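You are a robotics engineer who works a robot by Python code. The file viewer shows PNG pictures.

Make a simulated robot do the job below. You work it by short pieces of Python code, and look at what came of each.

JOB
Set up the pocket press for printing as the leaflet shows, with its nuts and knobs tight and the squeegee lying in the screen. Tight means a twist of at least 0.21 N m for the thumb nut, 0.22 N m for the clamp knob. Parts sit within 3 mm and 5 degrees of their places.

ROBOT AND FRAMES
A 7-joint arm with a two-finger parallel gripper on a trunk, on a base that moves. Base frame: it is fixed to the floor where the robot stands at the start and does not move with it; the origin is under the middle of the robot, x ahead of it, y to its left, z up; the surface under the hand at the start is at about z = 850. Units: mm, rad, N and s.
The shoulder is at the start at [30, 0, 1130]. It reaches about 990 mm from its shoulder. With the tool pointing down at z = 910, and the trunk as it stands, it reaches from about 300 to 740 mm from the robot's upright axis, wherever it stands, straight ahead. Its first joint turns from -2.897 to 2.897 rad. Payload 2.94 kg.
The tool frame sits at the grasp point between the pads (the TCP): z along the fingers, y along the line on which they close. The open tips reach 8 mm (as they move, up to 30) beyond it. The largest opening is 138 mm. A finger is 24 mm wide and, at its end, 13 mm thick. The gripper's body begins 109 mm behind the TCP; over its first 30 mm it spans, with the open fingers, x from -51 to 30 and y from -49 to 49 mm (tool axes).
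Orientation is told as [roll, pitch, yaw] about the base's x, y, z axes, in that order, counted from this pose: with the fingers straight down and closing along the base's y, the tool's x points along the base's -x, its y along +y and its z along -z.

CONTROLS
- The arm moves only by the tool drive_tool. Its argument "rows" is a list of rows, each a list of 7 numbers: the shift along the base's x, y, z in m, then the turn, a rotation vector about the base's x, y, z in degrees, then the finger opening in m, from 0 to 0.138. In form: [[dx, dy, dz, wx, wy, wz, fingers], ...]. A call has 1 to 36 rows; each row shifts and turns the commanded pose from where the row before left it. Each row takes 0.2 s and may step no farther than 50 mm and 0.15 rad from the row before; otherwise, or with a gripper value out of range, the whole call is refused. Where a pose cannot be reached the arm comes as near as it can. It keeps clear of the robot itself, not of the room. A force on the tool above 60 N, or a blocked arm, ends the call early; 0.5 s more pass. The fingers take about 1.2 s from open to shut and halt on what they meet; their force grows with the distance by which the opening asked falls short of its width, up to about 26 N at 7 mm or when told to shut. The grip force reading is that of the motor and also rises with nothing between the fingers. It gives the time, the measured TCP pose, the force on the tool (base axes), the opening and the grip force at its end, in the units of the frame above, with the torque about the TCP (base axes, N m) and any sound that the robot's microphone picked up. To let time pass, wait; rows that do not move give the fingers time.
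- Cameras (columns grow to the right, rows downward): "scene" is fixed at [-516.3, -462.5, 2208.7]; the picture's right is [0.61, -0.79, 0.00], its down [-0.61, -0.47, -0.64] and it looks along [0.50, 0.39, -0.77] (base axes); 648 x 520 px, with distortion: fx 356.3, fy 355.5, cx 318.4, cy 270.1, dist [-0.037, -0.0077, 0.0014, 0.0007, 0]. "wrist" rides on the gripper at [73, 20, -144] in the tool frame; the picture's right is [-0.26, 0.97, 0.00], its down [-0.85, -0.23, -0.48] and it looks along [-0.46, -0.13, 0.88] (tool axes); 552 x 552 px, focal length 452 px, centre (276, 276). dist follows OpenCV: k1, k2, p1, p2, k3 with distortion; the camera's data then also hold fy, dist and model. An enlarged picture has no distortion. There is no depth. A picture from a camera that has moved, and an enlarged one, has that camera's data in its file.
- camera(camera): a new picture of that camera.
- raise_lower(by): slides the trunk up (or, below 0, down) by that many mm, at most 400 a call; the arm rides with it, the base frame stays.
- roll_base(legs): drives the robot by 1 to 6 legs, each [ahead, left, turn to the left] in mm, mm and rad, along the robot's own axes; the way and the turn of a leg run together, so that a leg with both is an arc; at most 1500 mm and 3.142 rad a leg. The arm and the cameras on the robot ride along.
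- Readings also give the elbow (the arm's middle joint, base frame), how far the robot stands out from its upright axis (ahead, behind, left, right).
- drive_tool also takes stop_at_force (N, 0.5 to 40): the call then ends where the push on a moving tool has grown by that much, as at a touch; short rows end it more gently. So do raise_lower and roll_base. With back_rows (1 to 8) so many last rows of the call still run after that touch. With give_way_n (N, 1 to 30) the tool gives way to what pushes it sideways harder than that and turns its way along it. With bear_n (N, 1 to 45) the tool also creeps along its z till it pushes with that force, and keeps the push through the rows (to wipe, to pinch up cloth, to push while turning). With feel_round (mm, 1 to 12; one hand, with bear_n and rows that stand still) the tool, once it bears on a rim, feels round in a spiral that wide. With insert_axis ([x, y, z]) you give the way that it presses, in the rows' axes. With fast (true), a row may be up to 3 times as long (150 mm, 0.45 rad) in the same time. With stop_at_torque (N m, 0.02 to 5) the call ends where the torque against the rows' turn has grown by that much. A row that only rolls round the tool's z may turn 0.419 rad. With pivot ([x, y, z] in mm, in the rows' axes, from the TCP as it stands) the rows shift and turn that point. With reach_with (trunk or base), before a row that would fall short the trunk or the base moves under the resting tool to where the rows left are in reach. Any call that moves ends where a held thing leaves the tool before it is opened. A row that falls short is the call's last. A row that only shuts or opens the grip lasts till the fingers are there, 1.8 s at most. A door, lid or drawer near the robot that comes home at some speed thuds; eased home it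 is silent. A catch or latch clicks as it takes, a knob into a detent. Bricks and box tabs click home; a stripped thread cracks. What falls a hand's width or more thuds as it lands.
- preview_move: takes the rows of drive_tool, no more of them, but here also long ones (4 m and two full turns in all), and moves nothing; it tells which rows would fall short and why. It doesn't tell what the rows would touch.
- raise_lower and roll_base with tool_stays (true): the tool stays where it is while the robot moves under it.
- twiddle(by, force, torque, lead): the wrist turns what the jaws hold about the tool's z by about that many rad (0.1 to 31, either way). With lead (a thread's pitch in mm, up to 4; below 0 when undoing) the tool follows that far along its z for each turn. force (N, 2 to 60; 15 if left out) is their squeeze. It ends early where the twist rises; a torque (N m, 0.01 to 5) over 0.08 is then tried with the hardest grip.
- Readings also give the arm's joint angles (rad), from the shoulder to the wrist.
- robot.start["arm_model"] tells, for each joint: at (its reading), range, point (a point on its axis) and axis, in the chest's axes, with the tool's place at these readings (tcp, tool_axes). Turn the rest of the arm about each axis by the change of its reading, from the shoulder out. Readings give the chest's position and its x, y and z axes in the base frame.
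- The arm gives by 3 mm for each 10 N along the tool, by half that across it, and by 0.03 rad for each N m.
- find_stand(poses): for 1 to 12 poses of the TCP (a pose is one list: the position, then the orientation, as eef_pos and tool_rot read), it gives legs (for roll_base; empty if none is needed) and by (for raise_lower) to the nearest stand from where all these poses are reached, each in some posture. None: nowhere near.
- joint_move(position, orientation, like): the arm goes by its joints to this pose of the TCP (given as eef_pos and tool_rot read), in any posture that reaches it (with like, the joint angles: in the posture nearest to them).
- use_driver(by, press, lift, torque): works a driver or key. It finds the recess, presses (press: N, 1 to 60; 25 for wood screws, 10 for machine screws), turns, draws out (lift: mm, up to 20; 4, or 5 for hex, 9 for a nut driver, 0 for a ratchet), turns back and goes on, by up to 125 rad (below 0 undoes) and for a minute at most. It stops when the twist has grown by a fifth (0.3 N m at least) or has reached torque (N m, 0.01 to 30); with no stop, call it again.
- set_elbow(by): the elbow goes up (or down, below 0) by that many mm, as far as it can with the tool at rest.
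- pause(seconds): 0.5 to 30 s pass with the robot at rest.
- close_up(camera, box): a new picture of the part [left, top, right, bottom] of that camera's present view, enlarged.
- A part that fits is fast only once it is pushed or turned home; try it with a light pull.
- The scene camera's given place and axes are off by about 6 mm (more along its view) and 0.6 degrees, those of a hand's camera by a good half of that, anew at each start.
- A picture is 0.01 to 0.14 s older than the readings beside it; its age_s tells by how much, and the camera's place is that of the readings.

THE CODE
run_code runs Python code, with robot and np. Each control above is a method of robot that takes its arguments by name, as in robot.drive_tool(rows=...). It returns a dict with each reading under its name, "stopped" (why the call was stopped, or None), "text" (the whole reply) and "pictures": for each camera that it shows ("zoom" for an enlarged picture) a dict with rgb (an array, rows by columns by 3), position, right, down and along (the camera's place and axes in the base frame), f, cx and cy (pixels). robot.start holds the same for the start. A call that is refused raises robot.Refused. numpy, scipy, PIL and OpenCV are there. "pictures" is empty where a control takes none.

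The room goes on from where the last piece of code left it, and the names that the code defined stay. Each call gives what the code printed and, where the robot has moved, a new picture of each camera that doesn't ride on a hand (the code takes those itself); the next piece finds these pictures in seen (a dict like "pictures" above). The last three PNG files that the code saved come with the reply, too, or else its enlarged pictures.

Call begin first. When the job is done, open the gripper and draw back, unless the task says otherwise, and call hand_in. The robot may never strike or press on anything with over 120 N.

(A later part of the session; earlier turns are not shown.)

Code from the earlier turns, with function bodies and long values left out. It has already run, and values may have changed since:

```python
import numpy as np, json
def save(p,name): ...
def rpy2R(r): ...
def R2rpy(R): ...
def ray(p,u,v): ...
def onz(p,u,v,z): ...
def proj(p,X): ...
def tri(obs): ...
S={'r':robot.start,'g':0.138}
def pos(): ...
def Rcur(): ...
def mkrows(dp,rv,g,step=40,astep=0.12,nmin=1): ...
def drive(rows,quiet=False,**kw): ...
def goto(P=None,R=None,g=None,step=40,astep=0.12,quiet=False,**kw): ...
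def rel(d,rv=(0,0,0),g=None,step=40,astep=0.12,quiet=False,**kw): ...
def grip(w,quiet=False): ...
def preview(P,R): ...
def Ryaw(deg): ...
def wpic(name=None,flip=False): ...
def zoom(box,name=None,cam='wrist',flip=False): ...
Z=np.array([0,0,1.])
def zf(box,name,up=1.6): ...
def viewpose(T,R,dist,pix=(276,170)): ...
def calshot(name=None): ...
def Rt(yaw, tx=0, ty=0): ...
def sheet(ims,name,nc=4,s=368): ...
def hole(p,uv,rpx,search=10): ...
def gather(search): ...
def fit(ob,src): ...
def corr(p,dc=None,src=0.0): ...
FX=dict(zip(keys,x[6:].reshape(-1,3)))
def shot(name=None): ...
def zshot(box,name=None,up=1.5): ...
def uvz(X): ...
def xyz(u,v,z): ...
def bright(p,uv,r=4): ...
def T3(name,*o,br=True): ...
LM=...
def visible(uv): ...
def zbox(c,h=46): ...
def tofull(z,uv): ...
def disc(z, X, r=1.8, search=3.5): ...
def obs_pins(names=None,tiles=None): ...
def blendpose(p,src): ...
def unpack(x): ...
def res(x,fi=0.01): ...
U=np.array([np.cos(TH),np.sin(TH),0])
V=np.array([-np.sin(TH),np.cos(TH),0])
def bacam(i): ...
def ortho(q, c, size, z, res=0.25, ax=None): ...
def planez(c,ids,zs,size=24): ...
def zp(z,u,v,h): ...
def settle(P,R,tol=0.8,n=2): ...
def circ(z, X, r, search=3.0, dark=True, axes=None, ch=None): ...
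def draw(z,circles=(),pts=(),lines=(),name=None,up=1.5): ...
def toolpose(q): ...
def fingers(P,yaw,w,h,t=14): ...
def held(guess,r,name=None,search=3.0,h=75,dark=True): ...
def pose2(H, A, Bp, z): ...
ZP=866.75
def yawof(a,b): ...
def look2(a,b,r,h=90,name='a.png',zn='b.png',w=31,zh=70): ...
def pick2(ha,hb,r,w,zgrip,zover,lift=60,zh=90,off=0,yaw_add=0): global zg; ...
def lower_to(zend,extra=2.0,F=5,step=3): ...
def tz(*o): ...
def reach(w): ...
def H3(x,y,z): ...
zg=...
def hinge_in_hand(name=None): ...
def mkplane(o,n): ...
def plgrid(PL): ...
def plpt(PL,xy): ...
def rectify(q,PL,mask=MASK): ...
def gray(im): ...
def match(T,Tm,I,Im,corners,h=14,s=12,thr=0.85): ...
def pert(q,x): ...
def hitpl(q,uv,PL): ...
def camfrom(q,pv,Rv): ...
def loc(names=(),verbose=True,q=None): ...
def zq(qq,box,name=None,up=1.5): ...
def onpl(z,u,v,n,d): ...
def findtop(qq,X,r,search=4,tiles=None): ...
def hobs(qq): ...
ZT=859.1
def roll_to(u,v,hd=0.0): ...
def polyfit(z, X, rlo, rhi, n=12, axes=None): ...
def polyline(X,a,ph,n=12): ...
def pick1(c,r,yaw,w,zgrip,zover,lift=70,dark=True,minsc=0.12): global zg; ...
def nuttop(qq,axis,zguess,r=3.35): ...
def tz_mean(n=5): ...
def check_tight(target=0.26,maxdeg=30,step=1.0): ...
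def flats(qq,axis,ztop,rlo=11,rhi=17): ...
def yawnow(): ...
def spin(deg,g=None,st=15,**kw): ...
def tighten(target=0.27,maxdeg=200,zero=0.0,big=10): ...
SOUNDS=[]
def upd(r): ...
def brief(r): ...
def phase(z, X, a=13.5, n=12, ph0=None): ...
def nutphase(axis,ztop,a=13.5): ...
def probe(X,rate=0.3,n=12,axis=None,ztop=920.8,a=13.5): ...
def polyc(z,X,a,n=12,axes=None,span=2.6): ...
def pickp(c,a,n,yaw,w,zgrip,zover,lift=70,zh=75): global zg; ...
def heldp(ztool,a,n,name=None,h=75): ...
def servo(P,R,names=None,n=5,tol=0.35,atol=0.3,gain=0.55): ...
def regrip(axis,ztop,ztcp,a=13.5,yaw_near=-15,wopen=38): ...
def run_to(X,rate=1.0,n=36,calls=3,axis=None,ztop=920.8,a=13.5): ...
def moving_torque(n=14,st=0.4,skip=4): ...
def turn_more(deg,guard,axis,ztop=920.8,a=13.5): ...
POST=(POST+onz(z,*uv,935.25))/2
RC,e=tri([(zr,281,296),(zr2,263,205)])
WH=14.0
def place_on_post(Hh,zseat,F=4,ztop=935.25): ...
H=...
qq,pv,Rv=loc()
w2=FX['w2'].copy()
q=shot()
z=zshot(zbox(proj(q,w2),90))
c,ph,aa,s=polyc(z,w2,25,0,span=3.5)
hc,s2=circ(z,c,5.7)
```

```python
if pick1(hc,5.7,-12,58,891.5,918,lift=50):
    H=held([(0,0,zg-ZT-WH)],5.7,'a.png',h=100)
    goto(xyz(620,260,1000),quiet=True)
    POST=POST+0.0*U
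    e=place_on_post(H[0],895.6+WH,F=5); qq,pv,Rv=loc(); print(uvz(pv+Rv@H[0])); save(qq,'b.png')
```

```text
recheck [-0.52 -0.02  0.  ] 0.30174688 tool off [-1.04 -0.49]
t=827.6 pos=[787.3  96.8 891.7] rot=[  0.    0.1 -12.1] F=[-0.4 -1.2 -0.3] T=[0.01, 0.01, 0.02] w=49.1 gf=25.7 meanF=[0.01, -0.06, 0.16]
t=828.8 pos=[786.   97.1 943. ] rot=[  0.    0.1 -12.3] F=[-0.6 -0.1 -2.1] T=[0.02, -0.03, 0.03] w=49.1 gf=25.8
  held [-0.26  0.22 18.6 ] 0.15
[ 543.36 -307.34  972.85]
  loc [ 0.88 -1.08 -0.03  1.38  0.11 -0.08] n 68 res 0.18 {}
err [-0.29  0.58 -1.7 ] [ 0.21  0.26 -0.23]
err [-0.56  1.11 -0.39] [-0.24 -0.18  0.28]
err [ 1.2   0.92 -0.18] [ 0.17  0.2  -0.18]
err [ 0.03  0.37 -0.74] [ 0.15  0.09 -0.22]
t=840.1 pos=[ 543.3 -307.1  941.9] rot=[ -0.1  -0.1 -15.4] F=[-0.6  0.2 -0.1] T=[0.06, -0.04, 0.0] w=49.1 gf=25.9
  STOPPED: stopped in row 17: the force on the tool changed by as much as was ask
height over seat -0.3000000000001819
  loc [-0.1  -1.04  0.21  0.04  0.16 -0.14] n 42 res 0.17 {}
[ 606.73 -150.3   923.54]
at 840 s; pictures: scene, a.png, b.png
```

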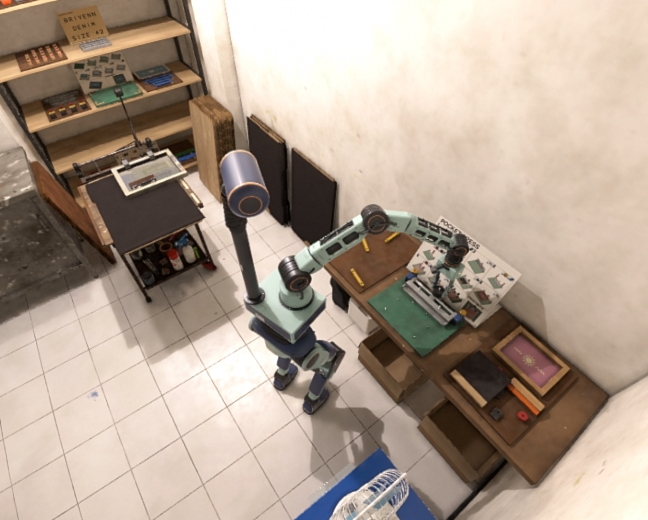

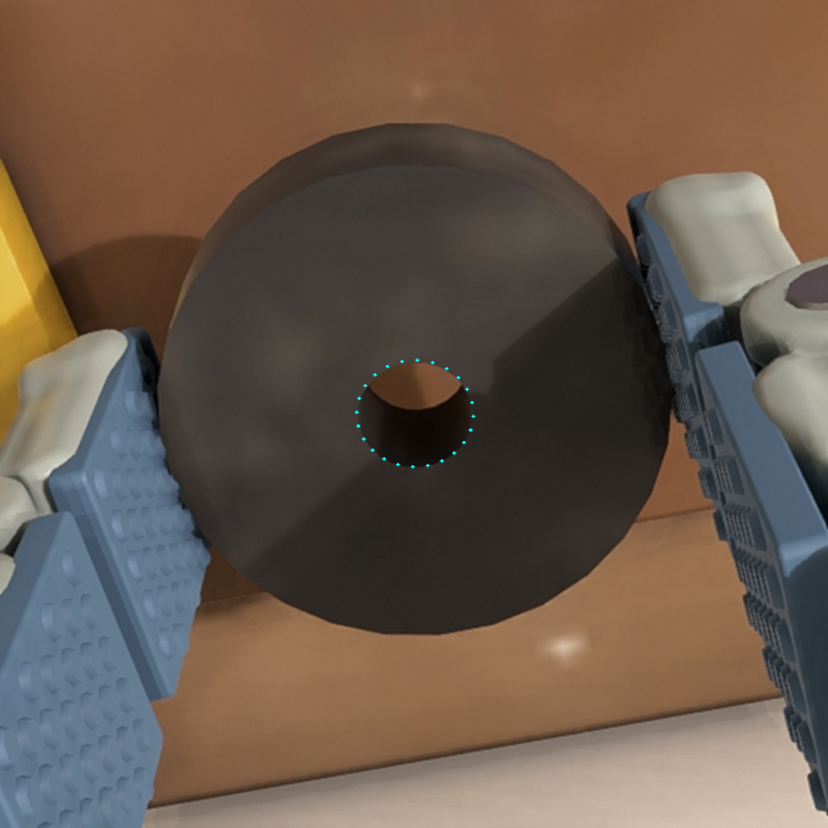

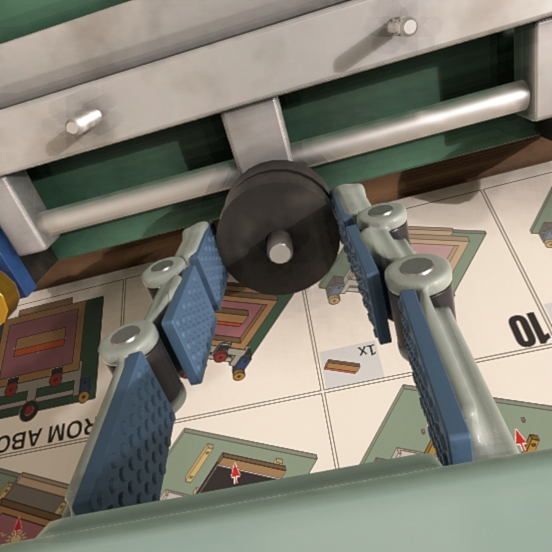

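```python
grip(62,True); rel((0,0,60),step=15,quiet=True); goto(xyz(550,0,1010),quiet=True)
goto([RC[0],RC[1],985],Ryaw(-15.6),g=36,quiet=True); goto([RC[0],RC[1],930],step=20)
q=shot('a.png'); z=zshot(zbox(proj(q,RC),50),'b.png')
for h in [871,873,875]:
    c,ph,aa,s=polyc(z,np.array([RC[0],RC[1],h]),11,0,span=2); print(h,c,aa,s)
```

```text
t=847.0 pos=[624.1 215.3 929.2] rot=[  0.3   0.  -15.8] F=[ 0.6  0.4 -0.1] T=[-0.01, -0.01, 0.03] w=35.6 gf=0.2
871 [623.92 216.79 871.  ] 11.045821381756314 0.6473029045643154
873 [623.3  217.15 873.  ] 10.938370052792914 0.6473029045643154
875 [622.67 217.51 875.  ] 10.833653671387951 0.6597510373443983
at 847 s; pictures: scene, a.png, b.png
```

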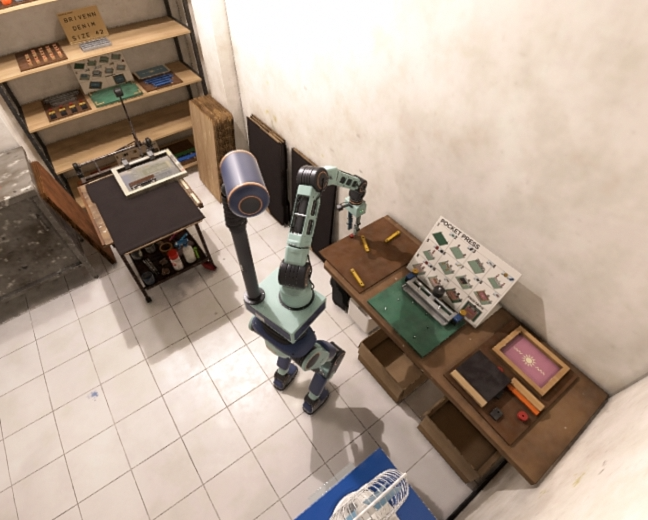

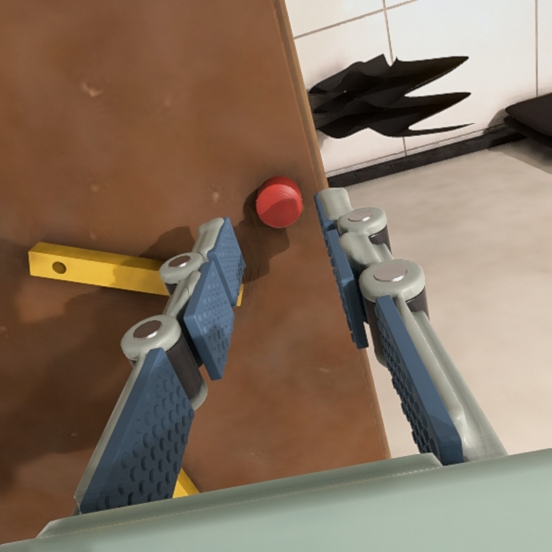

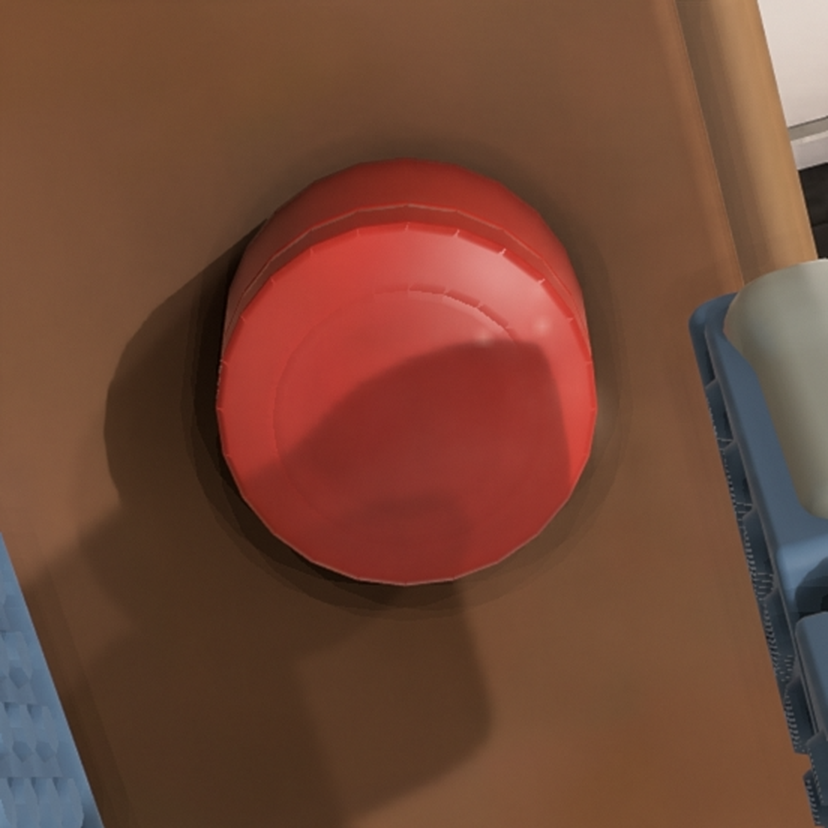

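```python
b_=zp(z,408,158,ZT)
def hgt(z,uv,b_):
    o,d=ray(z,uv[0]/z['up'],uv[1]/z['up']); t=((b_-o)[:2]@d[:2])/(d[:2]@d[:2]); return o[2]+t*d[2]-ZT
hr=hgt(z,(408,223),b_); print(hgt(z,(408,205),b_),hr)
c,ph,aa,s=polyc(z,np.array([RC[0],RC[1],ZT+hr]),11,0,span=2); print(c,aa)
if pickp(c,aa,0,-15.6,36,891.2,918,lift=60):
    Hc=heldp(zg-ZT-hr,aa,0,'a.png')
    goto(pos()+[0,0,55],quiet=True)
    R=Ryaw(-15.6); P=POST-R@Hc; P[2]=935.25+(zg-ZT)+4; print(P)
    goto(xyz(540,60,1020),R,quiet=True); goto(P+[0,0,40],R,quiet=True); goto(P,R,step=15,quiet=True)
    qq,pv,Rv=servo(P,R,n=5,tol=0.35,atol=0.35)
    e=lower_to(923.5+zg-ZT,extra=1,F=3,step=1.2)
    qq,pv,Rv=loc(); print(uvz(pv+Rv@Hc),'cap bottom',pv[2]-(zg-ZT)); zq(qq,[200,165,350,315],'b.png',up=1); zoom([420,270,470,310],'c.png',cam='scene')
```

```text
9.438039428903721 12.869022313785763
[623.62 216.97 871.97] 10.99106701046039
recheck [0.08 0.02 0.  ] 0 10.988711165866217 0.7468879668049793 tool off [-0.74 -1.05]
t=851.7 pos=[623.  215.2 892.3] rot=[ -0.5   0.  -15.8] F=[ 0.3 -0.6  0. ] T=[0.0, -0.02, 0.01] w=21.7 gf=25.8 meanF=[0.31, -0.06, 0.18]
t=853.0 pos=[623.2 217.  953.3] rot=[ -0.5   0.  -15.8] F=[-0.2  0.  -0.3] T=[-0.04, 0.04, -0.03] w=21.7 gf=25.9
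  held [ 0.4   0.24 20.33] 0 11.513746617712883 0.5767634854771784
[ 543.99 -307.54  972.45]
  loc [-0.37 -0.85  0.43  0.26  0.21 -0.06] n 78 res 0.15 {}
err [ 0.88  0.5  -1.85] [-0.1  -0.12 -0.39]
err [ 1.51  0.61 -1.16] [-0.06  0.02  0.01]
err [ 0.36 -0.12 -0.79] [-0.05 -0.02  0.04]
err [ 0.39 -0.12  0.35] [-0.05 -0.01  0.05]
err [ 0.39 -0.17  0.36] [-0.06 -0.01  0.05]
t=863.2 pos=[ 544.6 -305.9  957.5] rot=[  0.1  -0.1 -15.8] F=[ 0.2 -0.2  1. ] T=[0.0, -0.01, 0.03] w=21.7 gf=26.3
height over seat 0.8000000000000682
  loc [-0.29 -1.27  0.23 -0.01  0.64  1.56] n 58 res 0.17 {}
[ 606.41 -149.5   937.75] cap bottom 924.8791236600365
at 863 s; pictures: scene, a.png, b.png, c.png
```

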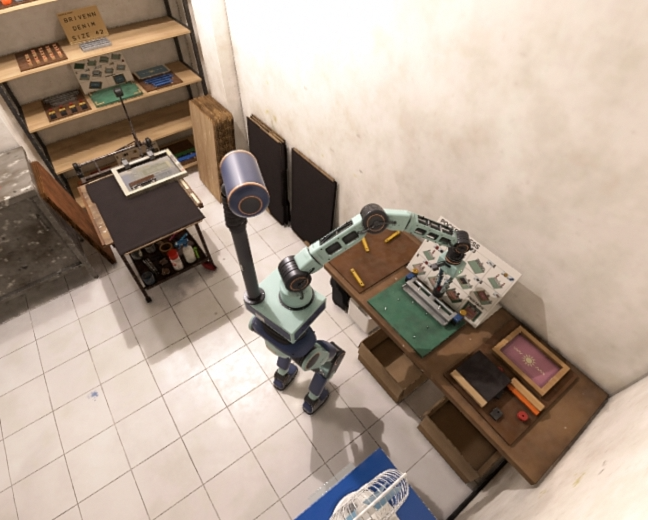

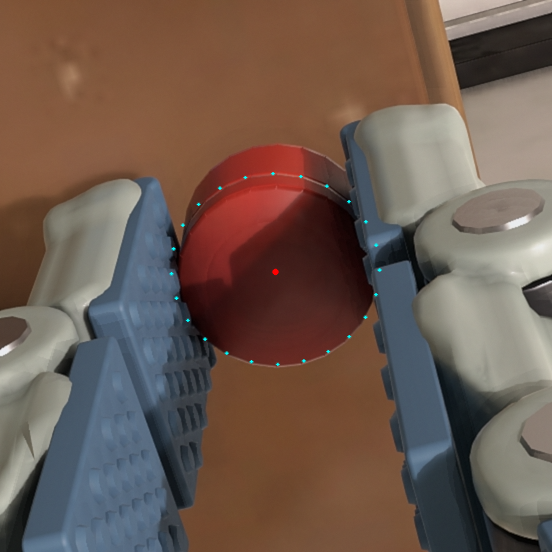

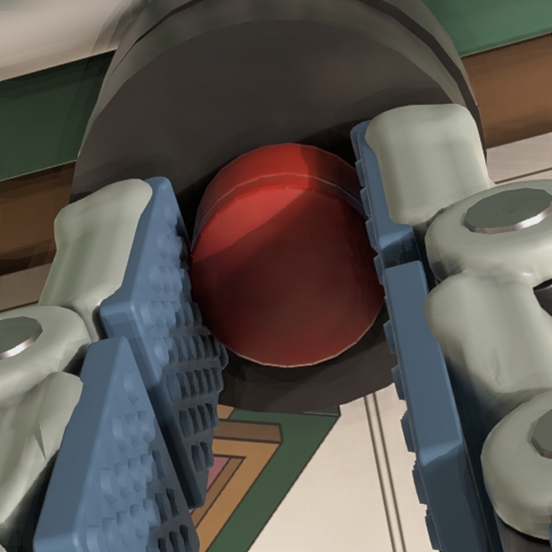

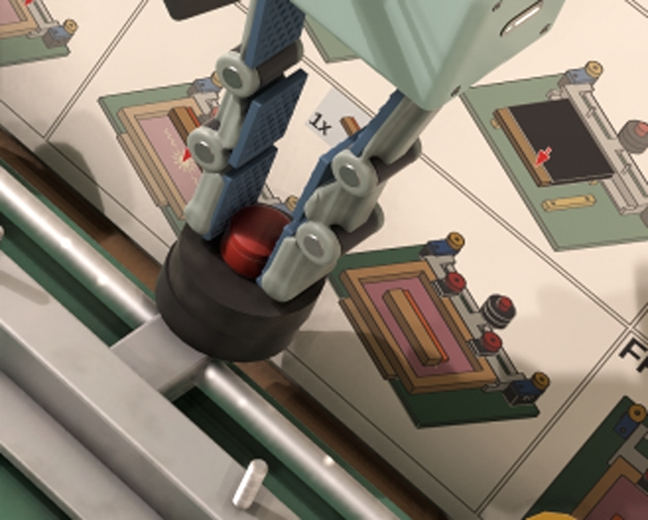

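```python
def meanF():
    r=upd(robot.pause(seconds=0.7)); return np.array(r['mean force'])
SL=xyz(543.97,-89.22,923.1)
def state():
    qq,pv,Rv=loc(verbose=False); z,uv,scv=findtop(qq,SL,2.2); return 'capbot %.2f studL %s F %s'%(pv[2]-(zg-ZT),uvz(onz(z,*uv,923.1))[:2],meanF())
print(state())
for i in range(7):
    rel((0,0,-0.6),quiet=True); s_=state(); print(s_)
    if S['r']['mean force'][2]>6: break
save(shot(),'a.png')
```

```text
capbot 924.88 studL [544.55 -89.03] F [ 0.06 -0.32  1.82]
capbot 924.82 studL [544.55 -89.03] F [ 0.24 -0.09  2.27]
capbot 924.72 studL [544.54 -89.03] F [ 0.   -0.37  4.02]
capbot 924.61 studL [544.6  -89.01] F [ 0.24 -0.02  5.56]
capbot 924.67 studL [544.63 -89.01] F [-0.75  0.94  5.69]
capbot 924.45 studL [544.75 -88.99] F [-1.07 -0.28  7.5 ]
at 869 s; pictures: scene, a.png
```

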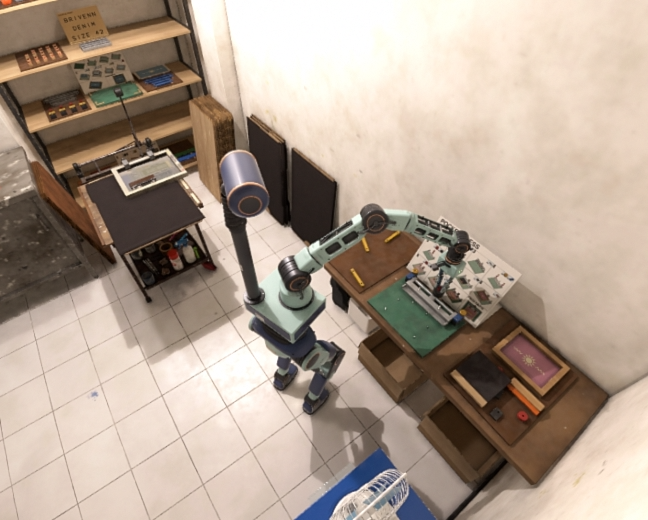

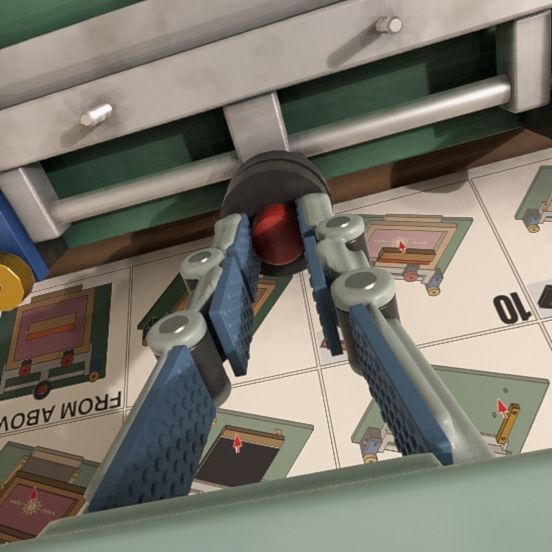

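```python
for i in range(8):
    rel((0,0,0.8),quiet=True); s_=state(); print(s_)
    if S['r']['mean force'][2]<-2.0: break
save(shot(),'a.png')
```

```text
capbot 924.58 studL [544.62 -89.08] F [-0.07 -0.04  6.06]
capbot 924.69 studL [544.7 -89. ] F [ 0.19 -0.3   4.47]
capbot 924.78 studL [544.69 -88.97] F [ 0.3  -0.32  2.64]
capbot 924.78 studL [544.69 -88.96] F [-0.13 -0.01  2.64]
capbot 924.86 studL [544.67 -88.96] F [ 0.07 -0.22  0.7 ]
capbot 925.81 studL [544.57 -89.03] F [-0.11 -0.03 -0.35]
capbot 926.94 studL [544.56 -88.95] F [ 0.29 -0.22  0.  ]
capbot 928.06 studL [544.56 -89.04] F [ 0.19 -0.24  0.14]
at 878 s; pictures: scene, a.png
```

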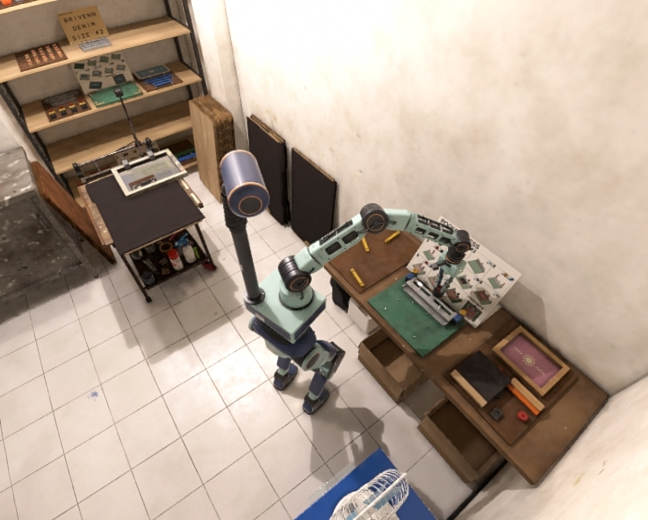

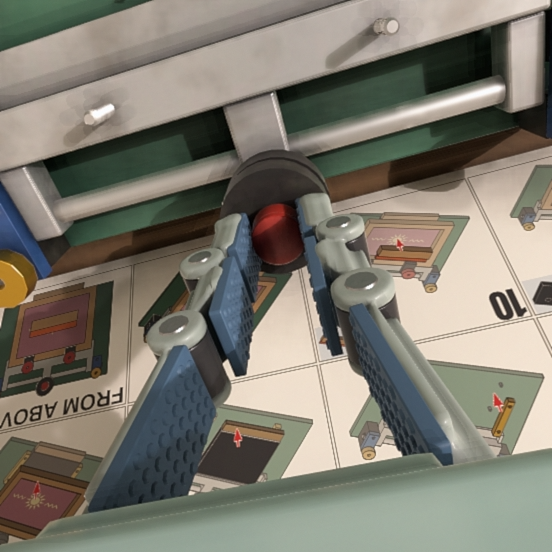

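```python
rel((0,0,-4.5),step=1.5,quiet=True); print(state())
for i in range(8):
    rel((0,0,-1.2),quiet=True); s_=state(); print(s_)
    if S['r']['mean force'][2]>17: break
zoom([420,270,470,310],'b.png',cam='scene')
for i in range(10):
    rel((0,0,1.3),quiet=True); s_=state(); print(s_)
    if S['r']['mean force'][2]<0.4: break
rel((0,0,0.8),quiet=True); print(state())
```

```text
capbot 924.83 studL [544.61 -89.01] F [ 0.1  -0.01  2.8 ]
capbot 924.77 studL [544.66 -88.99] F [-0.25 -0.1   3.91]
capbot 924.58 studL [544.68 -88.97] F [-0.19  0.19  5.22]
capbot 924.43 studL [544.78 -89.05] F [0.1  0.24 8.34]
capbot 924.43 studL [544.78 -89.05] F [-0.45  0.21  8.71]
  !! 883.8 heard: snap
capbot 924.30 studL [545.12 -88.94] F [ 0.72  0.63 11.07]
capbot 924.08 studL [545.41 -88.91] F [ 0.73 -0.8  13.39]
capbot 923.15 studL [546.73 -88.62] F [ 2.01 -0.08 12.88]
capbot 922.81 studL [547.26 -88.48] F [ 2.64  0.34 13.75]
capbot 922.59 studL [547.37 -88.5 ] F [ 3.55  0.15 13.09]
capbot 922.79 studL [547.09 -88.51] F [ 2.45 -0.9  10.96]
capbot 923.13 studL [546.42 -88.6 ] F [ 1.42 -0.72  8.72]
capbot 923.23 studL [545.98 -88.64] F [0.72 0.69 7.18]
capbot 923.91 studL [544.92 -88.88] F [0.09 0.64 5.77]
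capbot 924.05 studL [544.7  -88.96] F [-0.35  0.59  4.64]
capbot 924.57 studL [544.71 -88.97] F [-0.53  1.27  3.6 ]
capbot 924.87 studL [544.21 -89.09] F [-0.94  0.15  2.63]
capbot 924.76 studL [544.21 -89.11] F [-2.51  0.59  0.43]
capbot 924.82 studL [544.36 -89.28] F [-2.55  0.54 -1.13]
capbot 924.88 studL [544.29 -89.06] F [-2.67  0.56 -2.67]
at 900 s; pictures: scene, b.png
```

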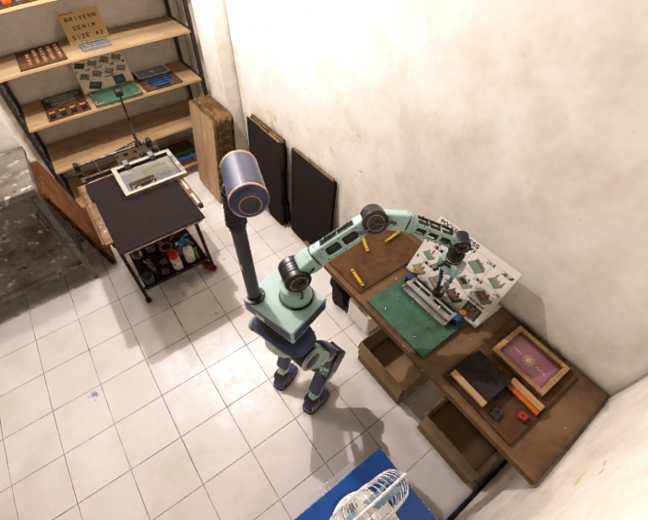

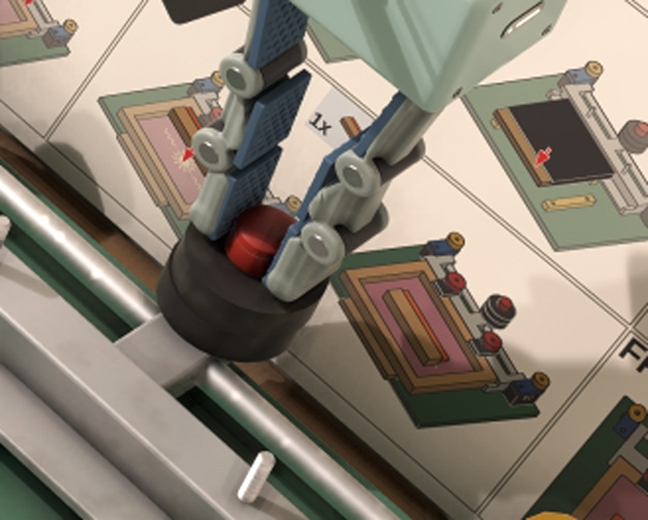

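```python
rel((0.3,0,-0.8),quiet=True); grip(36,True); rel((0,0,60),step=15,quiet=True)
shot('a.png')
def press_at(u,v,ztop,F=18,yaw=-15.6,w=0):
    P=xyz(u,v,ztop+25+35); goto(P+[0,0,max(0,pos()[2]-P[2])],Ryaw(yaw),g=w,quiet=True); goto(P,step=20,quiet=True); settle(P,Ryaw(yaw))
    rel((0,0,-25),step=10,quiet=True)
    r=rel((0,0,-16),step=1.5,stop_at_force=3,quiet=True); z0=pos()[2]
    r=drive([[0,0,0,0,0,0,w/1000]]*8,bear_n=F); print('touch z',z0,'sank',z0-pos()[2])
    rel((0,0,60),step=15,quiet=True)
press_at(572,-8.3,904.75)
goto(xyz(560,-8,1010),quiet=True); goto(xyz(560,-270,1000),quiet=True)
press_at(572,-289,904.75)
print(SOUNDS)
```

```text
t=908.5 pos=[ 549.9 -163.8  930.5] rot=[ -0.1  -0.1 -15.8] F=[0.9 0.2 0.9] T=[0.0, 0.01, 0.0] w=0.0 gf=20.2
  STOPPED: stopped in row 9: the force on the tool changed by as much as was aske
t=910.2 pos=[ 549.9 -163.7  930.4] rot=[ -0.1  -0.1 -15.8] F=[-2.5  1.1 18.1] T=[0.09, 0.23, 0.0] w=0.0 gf=19.8 meanF=[-1.21, 1.36, 16.22]
touch z 930.5 sank 0.10000000000002274
t=919.7 pos=[ 472.9 -431.6  930.5] rot=[  0.1   0.1 -15.6] F=[0.8 0.7 0.1] T=[-0.01, 0.01, 0.01] w=0.0 gf=20.7
  STOPPED: stopped in row 10: the force on the tool changed by as much as was ask
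t=921.4 pos=[ 472.9 -431.5  930.5] rot=[ -0.1  -0.1 -15.8] F=[-0.1  1.8 17.5] T=[0.11, 0.13, -0.03] w=0.0 gf=19.3 meanF=[-0.41, 1.27, 15.15]
touch z 930.5 sank 0.0
[(721.0, 'out of reach, approached as far as the arm can: row 5 (row 5: the arm is stretched; short by 8.0 mm and 0.0 rad)'), (883.8, 'heard: snap')]
at 923 s; pictures: scene, a.png
```

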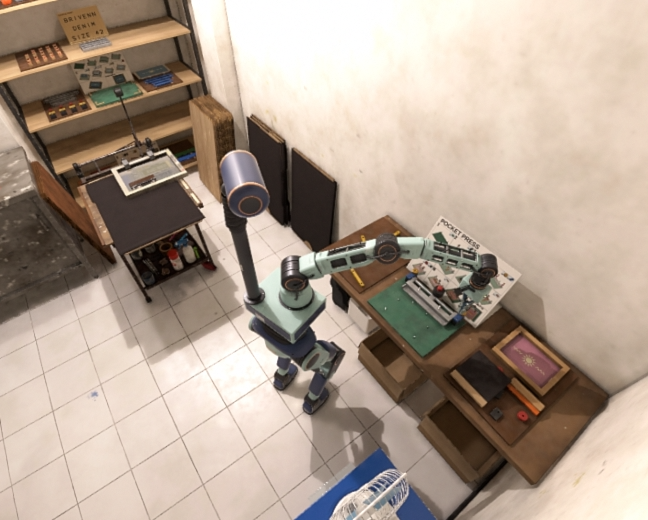

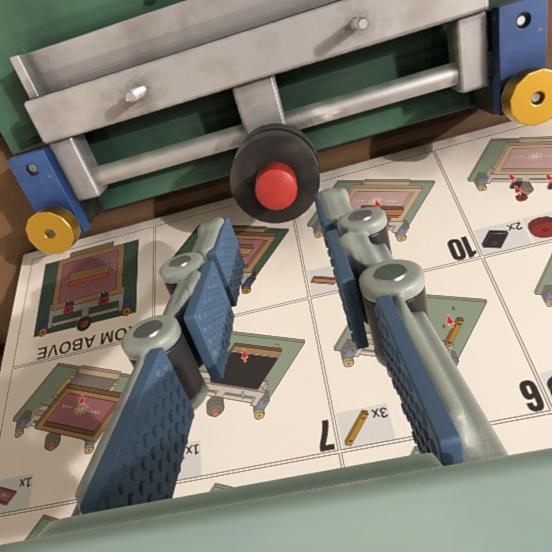

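```python
goto(xyz(520,-200,1010),g=40,quiet=True)
a,b=FX['r2a'],FX['r2b']; c=(a+b)/2; y=yawof(a,b); print(y)
goto([560,60,1020],Ryaw(y-90),g=126,quiet=True); goto([c[0],c[1],965],Ryaw(y-90))
q=shot('a.png'); z=zshot(zbox(proj(q,c),130))
ha,s1=circ(z,a,3.8); hb,s2=circ(z,b,3.8); print(ha,hb,s1,s2,np.linalg.norm(ha-hb))
ax=(hb-ha)/np.linalg.norm(hb-ha); ay=np.cross(Z,ax); c=(ha+hb)/2
def rectl(c,ax,lx,ly): 
    ay=np.cross(Z,ax); return [c+ax*i*lx/2+ay*j*ly/2 for i,j in [(-1,-1),(1,-1),(1,1),(-1,1),(-1,-1)]]
draw(z,[(ha,3.8),(hb,3.8)],lines=[rectl(c,ax,110,16)],name='b.png',up=2)
```

```text
48.50717302770468
t=927.4 pos=[622.6 133.1 969.2] rot=[  0.1  -0.1 -41.3] F=[ 0.1  0.3 -0.2] T=[-0.03, 0.04, 0.02] w=126.0 gf=0.1
[594.   102.22 870.92] [647.16 162.69 871.08] 0.2814348 0.3011825 80.51646404275904
at 927 s; pictures: scene, a.png, b.png
```

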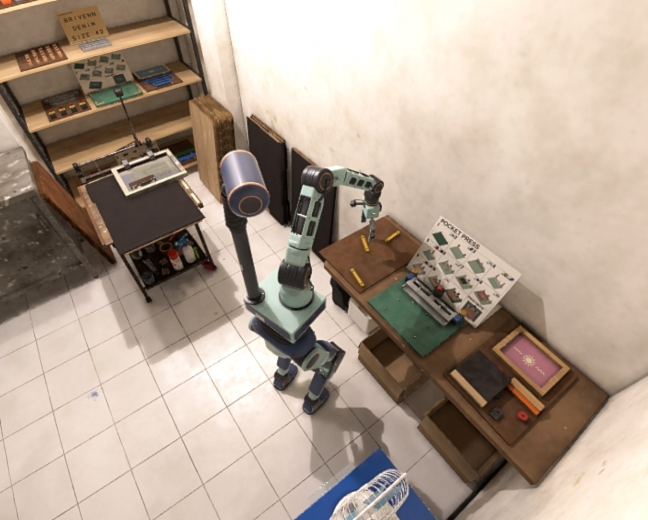

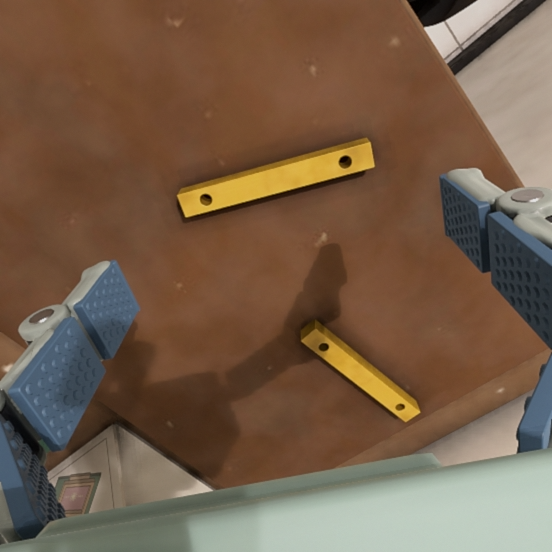

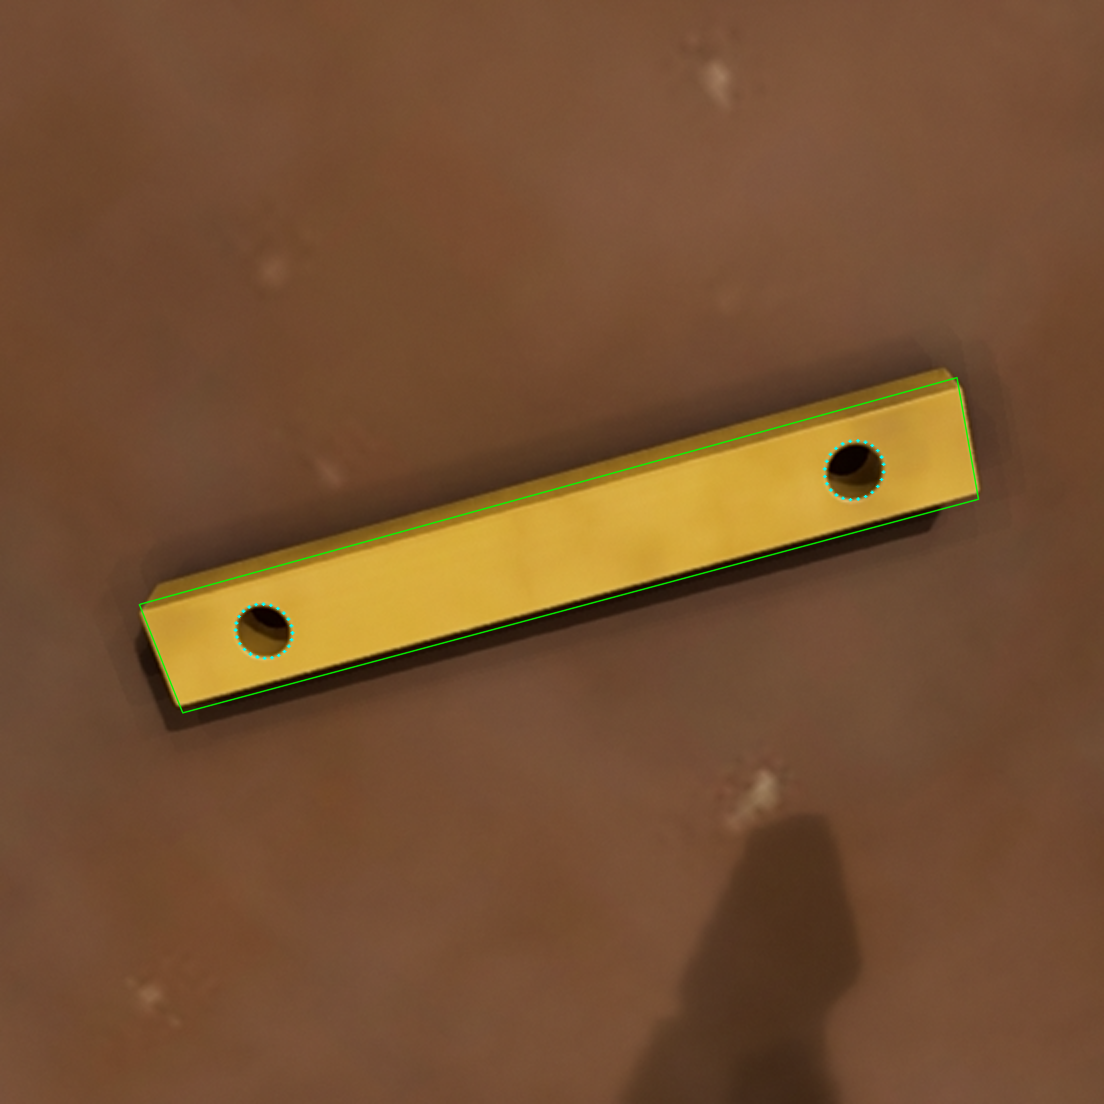

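```python
y=yawof(ha,hb)-90; R=Ryaw(y); fw=np.array([np.cos(np.radians(y)),np.sin(np.radians(y)),0])
P=c-fw*4.5; P[2]=905
goto(P,R,g=122,step=20,quiet=True); settle(P,R)
q=shot(); z=zshot(zbox(proj(q,c),150)); a2,s1=circ(z,ha,3.8); b2,s2=circ(z,hb,3.8); print(a2-ha,b2-hb,s1,s2)
assert min(s1,s2)>0.15 and np.linalg.norm(a2-ha)<2.2
d=(a2+b2)/2-fw*4.5-toolpose(q)[0]; d[2]=0; rel(d*0.7,quiet=True)
r=rel((0,0,882.3-toolpose(q)[0][2]),step=4,stop_at_force=4)
assert not r['stopped']
grip(0); zg=pos()[2]; rel((0,0,70),step=15)
H=held([(-4.5,40,zg-871),(-4.5,-40,zg-871)],3.8,'a.png',h=170)
P,R=pose2(H,LM['pBl'],LM['pBr'],876+(zg-ZT)+5); print(P,np.degrees(R2rpy(R)))
goto(pos()+[0,0,40],quiet=True); goto(xyz(480,40,1000),R,quiet=True); goto(P+[0,0,80],R,quiet=True); goto(P+[0,0,25],R,step=15,quiet=True)
qq,pv,Rv=servo(P+[0,0,25],R,['pBl','pBr','pLb','pRb'],n=3); save(qq,'b.png')
```

```text
[-0.71  0.79  0.  ] [-0.99  0.08  0.  ] 0.27400726 0.2938844
t=931.7 pos=[616.6 135.3 882.6] rot=[  0.    0.  -41.3] F=[-0.9  1.4  0.3] T=[0.01, -0.02, 0.03] w=121.9 gf=0.1
t=932.7 pos=[616.6 135.3 882.5] rot=[  0.    0.  -41.3] F=[-0.1  0.5  0.4] T=[-0.03, -0.02, -0.02] w=110.0 gf=25.6 meanF=[-0.04, -0.02, 0.01]
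t=934.1 pos=[615.7 133.4 954.4] rot=[  0.2  -0.1 -41.5] F=[-0.1  0.3 -0.7] T=[-0.01, -0.01, 0.01] w=110.0 gf=26.0
  held [-4.73 40.27 11.5 ] 0.26
  held [ -4.8  -39.58  11.5 ] 0.26
[ 436.24 -276.29  904.4 ] [  0.     0.   -15.59]
  loc [-0.38 -0.33 -0.3  -2.02  0.36 -1.13] n 0 res 0.00 {'pBl': (1.0, 37), 'pBr': (0.3, 45), 'pLb': (0.3, 52), 'pRb': (0.4, 50)}
err [ 0.01 -0.06  1.97] [ 0.14 -0.04 -0.32]
err [-0.18 -0.04  1.05] [ 0.21 -0.14 -0.24]
at 940 s; pictures: scene, a.png, b.png
```

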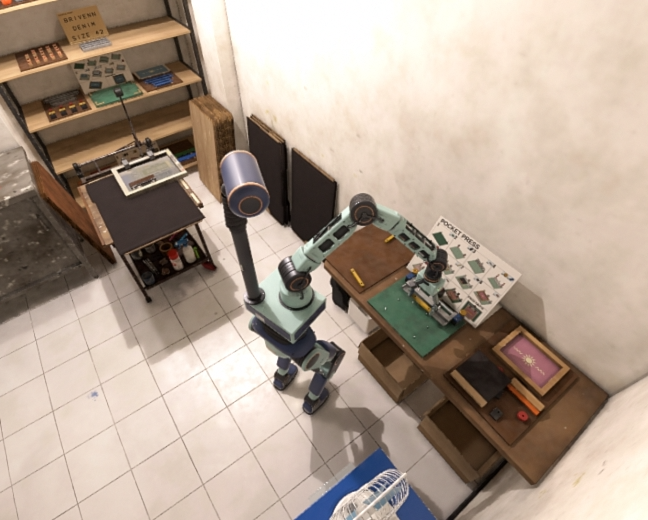

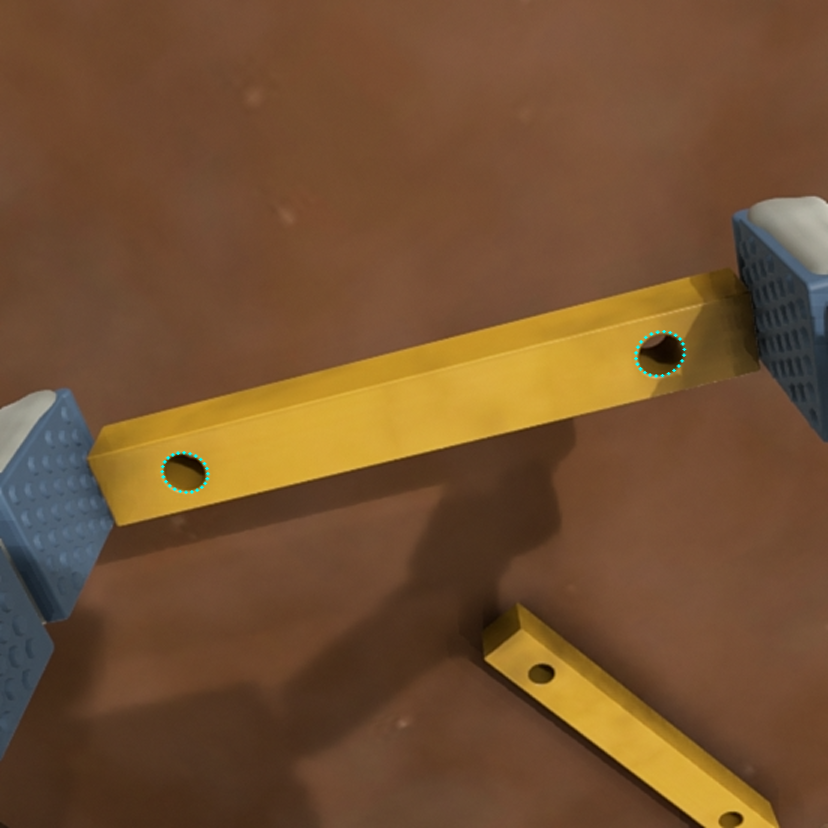

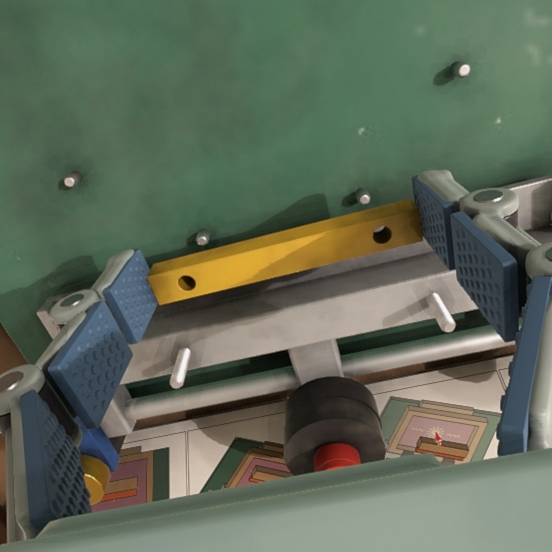

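```python
rel((0,0,-24),step=8,quiet=True)
qq,pv,Rv=servo(P,R,['pLb','pRb'],n=3)
e=lower_to(ZP+zg-ZT,extra=2,F=4,step=1.5)
shot('a.png')
if e<2.5:
    z0=pos()[2]; r=drive([[0,0,0,0,0,0,0]]*10,bear_n=16); print('sank',z0-pos()[2])
    for i in range(8):
        rel((0,0,1.3),quiet=True); f=meanF(); print(pos()[2],f)
        if f[2]<-2 or pos()[2]>z0+1.5: break
    shot('b.png')
```

```text
loc [-0.2  -0.4  -0.    0.12 -0.03 -1.69] n 0 res 0.00 {'pLb': (0.0, 54), 'pRb': (0.0, 50)}
err [ 0.46  1.1  -0.48] [ 0.14 -0.1  -0.21]
err [-0.31  0.48 -0.56] [0.07 0.   0.2 ]
err [ 0.32 -0.3   0.76] [ 0.08 -0.07  0.26]
t=944.3 pos=[ 434.9 -276.4  890.2] rot=[ -0.1  -0.1 -15.7] F=[2.1 0.3 2.9] T=[-0.03, -0.03, 0.07] w=110.0 gf=26.4
height over seat 0.05000000000006821
t=946.5 pos=[ 434.8 -276.7  890. ] rot=[  0.   -0.5 -15.8] F=[-1.4  3.2 17.2] T=[-0.03, -0.03, 0.03] w=110.0 gf=25.6 meanF=[-0.72, 1.98, 14.36]
sank 0.20000000000004547
890.0 [-0.76  1.83 12.35]
890.0 [ 0.52  2.08 10.8 ]
890.0 [0.24 1.1  8.73]
890.0 [0.16 0.46 6.18]
890.1 [0.15 0.88 5.03]
890.1 [ 1.34 -0.95  0.14]
891.8 [ 1.6  -0.3  -0.45]
at 954 s; pictures: scene, a.png, b.png
```

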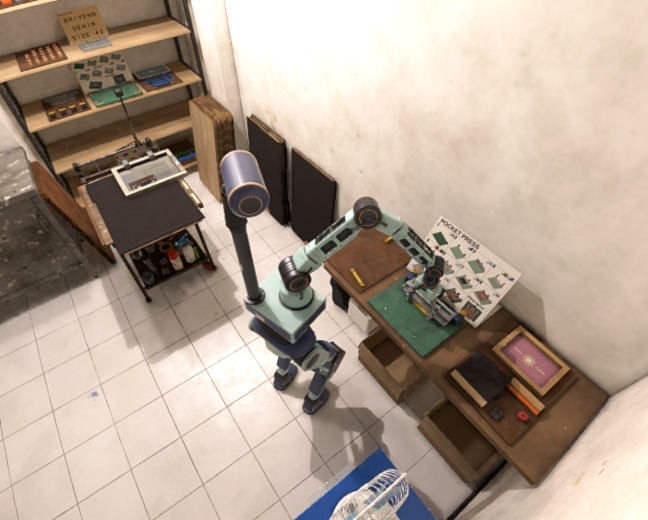

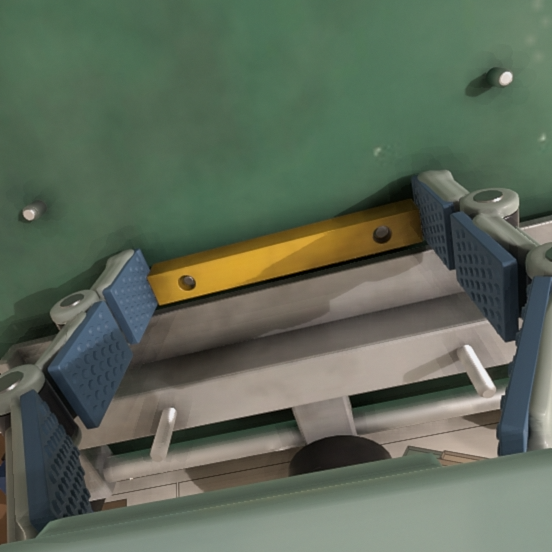

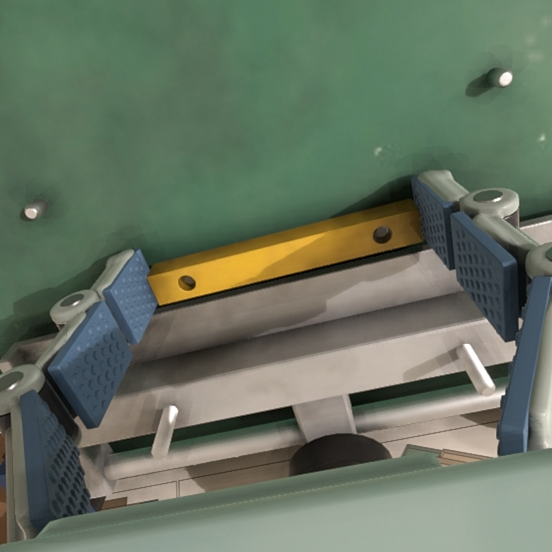

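```python
rel((0,0,-2.2),step=1,quiet=True)
z0=pos()[2]; r=drive([[0,0,0,0,0,0,0]]*12,bear_n=30); print('sank',z0-pos()[2])
def unload(maxn=12,lim=2.0):
    for i in range(maxn):
        f=meanF()
        if f[2]<lim: break
        rel((0,0,max(0.6,min(4,(f[2]-1)*0.3))),quiet=True)
    print('unloaded',pos()[2],f)
unload()
grip(122,True); rel((0,0,70),step=15,quiet=True)
qq,pv,Rv=loc(['pLb','pRb']); z=zq(qq,zbox(proj(qq,xyz(499,-148.5,878)),150),'a.png')
```

```text
t=957.7 pos=[ 436.  -277.2  885.3] rot=[  0.   -0.5 -15.6] F=[ 0.2  1.5 30.7] T=[0.21, 0.02, 0.05] w=110.0 gf=26.1 meanF=[0.03, 2.21, 24.81]
sank 3.2000000000000455
unloaded 885.5 [2.51 1.08 1.88]
  loc [ 0.15 -0.39 -0.91  0.93  0.89 -0.26] n 25 res 0.17 {'pLb': (0.0, 56), 'pRb': (0.2, 52)}
at 967 s; pictures: scene, a.png
```

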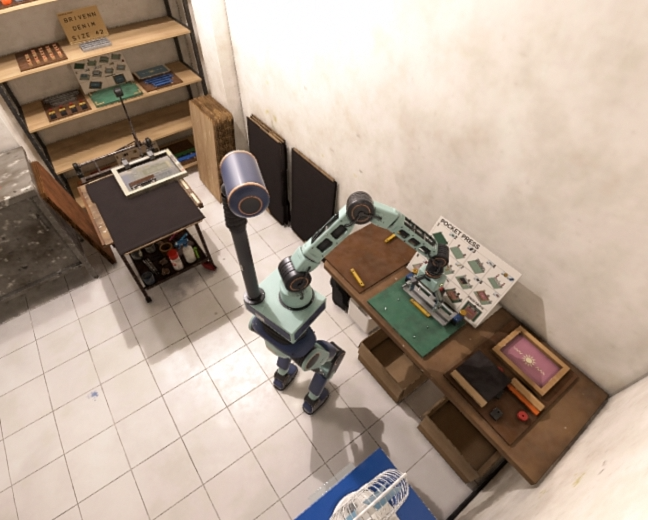

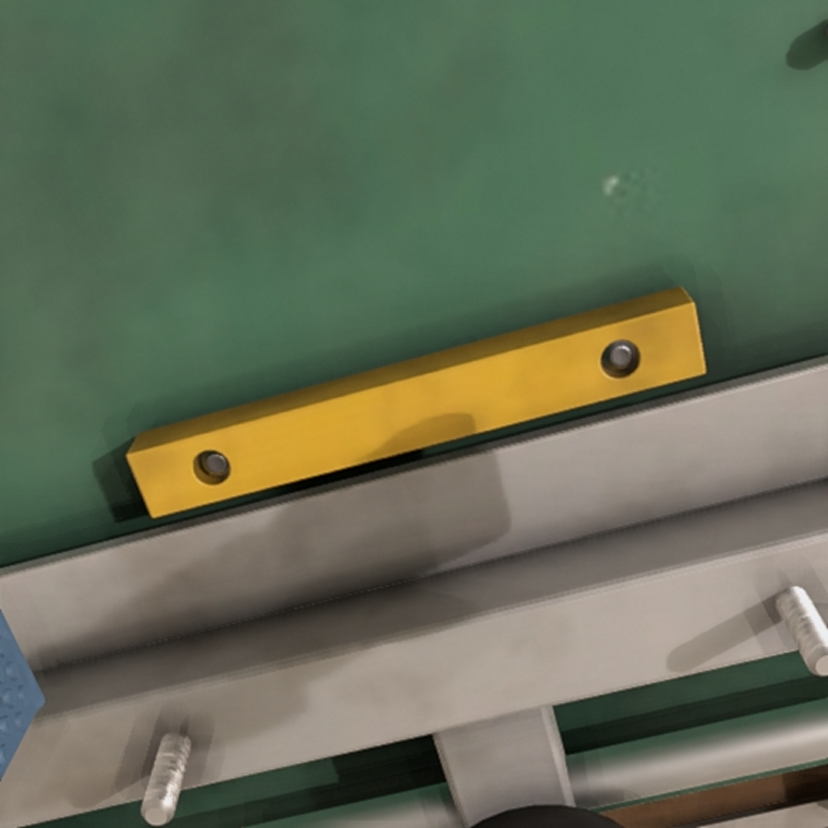

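```python
def do_rail(a,b,pf,pb,others):
    c=(a+b)/2; y=yawof(a,b)
    goto(pos()*[1,1,0]+[0,0,1000],g=28,quiet=True); goto([c[0],c[1],1000] if c[0]<700 else [c[0]-60,c[1]+15,1000],Ryaw(y),quiet=True); goto([c[0],c[1],950],Ryaw(y),quiet=True)
    ha,hb,s=look2(a,b,3.8,name='a.png',zn=None,w=26,zh=130)
    if s<0.15: return
    if not pick2(ha,hb,3.8,26,890.5,915,lift=60,zh=150): return
    H=held([(40,0,zg-871),(-40,0,zg-871)],3.8,'a.png',h=130)
    P,R=pose2(H,LM[pf],LM[pb],876+(zg-ZT)+5); print(P,np.degrees(R2rpy(R)))
    goto(pos()*[1,1,0]+[0,0,1000],quiet=True); goto(xyz(440,60,1000),R,quiet=True); goto(P+[0,0,80],R,quiet=True); goto(P+[0,0,22],R,step=15,quiet=True)
    qq,pv,Rv=servo(P+[0,0,22],R,others,n=3); save(qq,'b.png')
    return P,R
out=do_rail(FX['r3a'],FX['r3b'],'pRf','pRb',['pRf','pLf','pLb'])
```

```text
holes [709.12  55.44 871.37] [788.09  41.71 871.44] 0.31 0.28 moved [-1.8   0.76  0.  ] [-1.84  1.02  0.  ] 80.15482220689265
recheck [2.15 0.41 0.  ] [2.05 0.29 0.  ] 0.2975715 0.2656189
t=975.5 pos=[746.5  48.  890.8] rot=[ 0.1  0.1 -9.5] F=[0.4 0.2 0.3] T=[-0.01, 0.0, -0.02] w=13.9 gf=25.3 meanF=[0.08, -0.18, -0.09]
t=976.8 pos=[744.4  48.1 948.4] rot=[ 0.1  0.1 -9.5] F=[-0.4  1.1 -0.6] T=[-0.03, -0.01, -0.01] w=13.9 gf=25.5
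  held [36.85  0.56 19.8 ] 0.27
  held [-43.76   0.38  19.8 ] 0.16
[ 333.3  -339.59  912.7 ] [  0.     0.   -15.55]
  loc [ 3.63  0.5   0.04  0.09 -0.15 -0.1 ] n 0 res 0.00 {'pRf': (0.0, 21)}
err [-4.63  3.1   1.1 ] [-0.02 -0.22 -0.13]
err [ 2.75 -1.84 -1.49] [ 0.06 -0.13 -0.14]
err [-2.68  2.3  -0.98] [ 0.02 -0.24 -0.13]
at 984 s; pictures: scene, a.png, b.png
```

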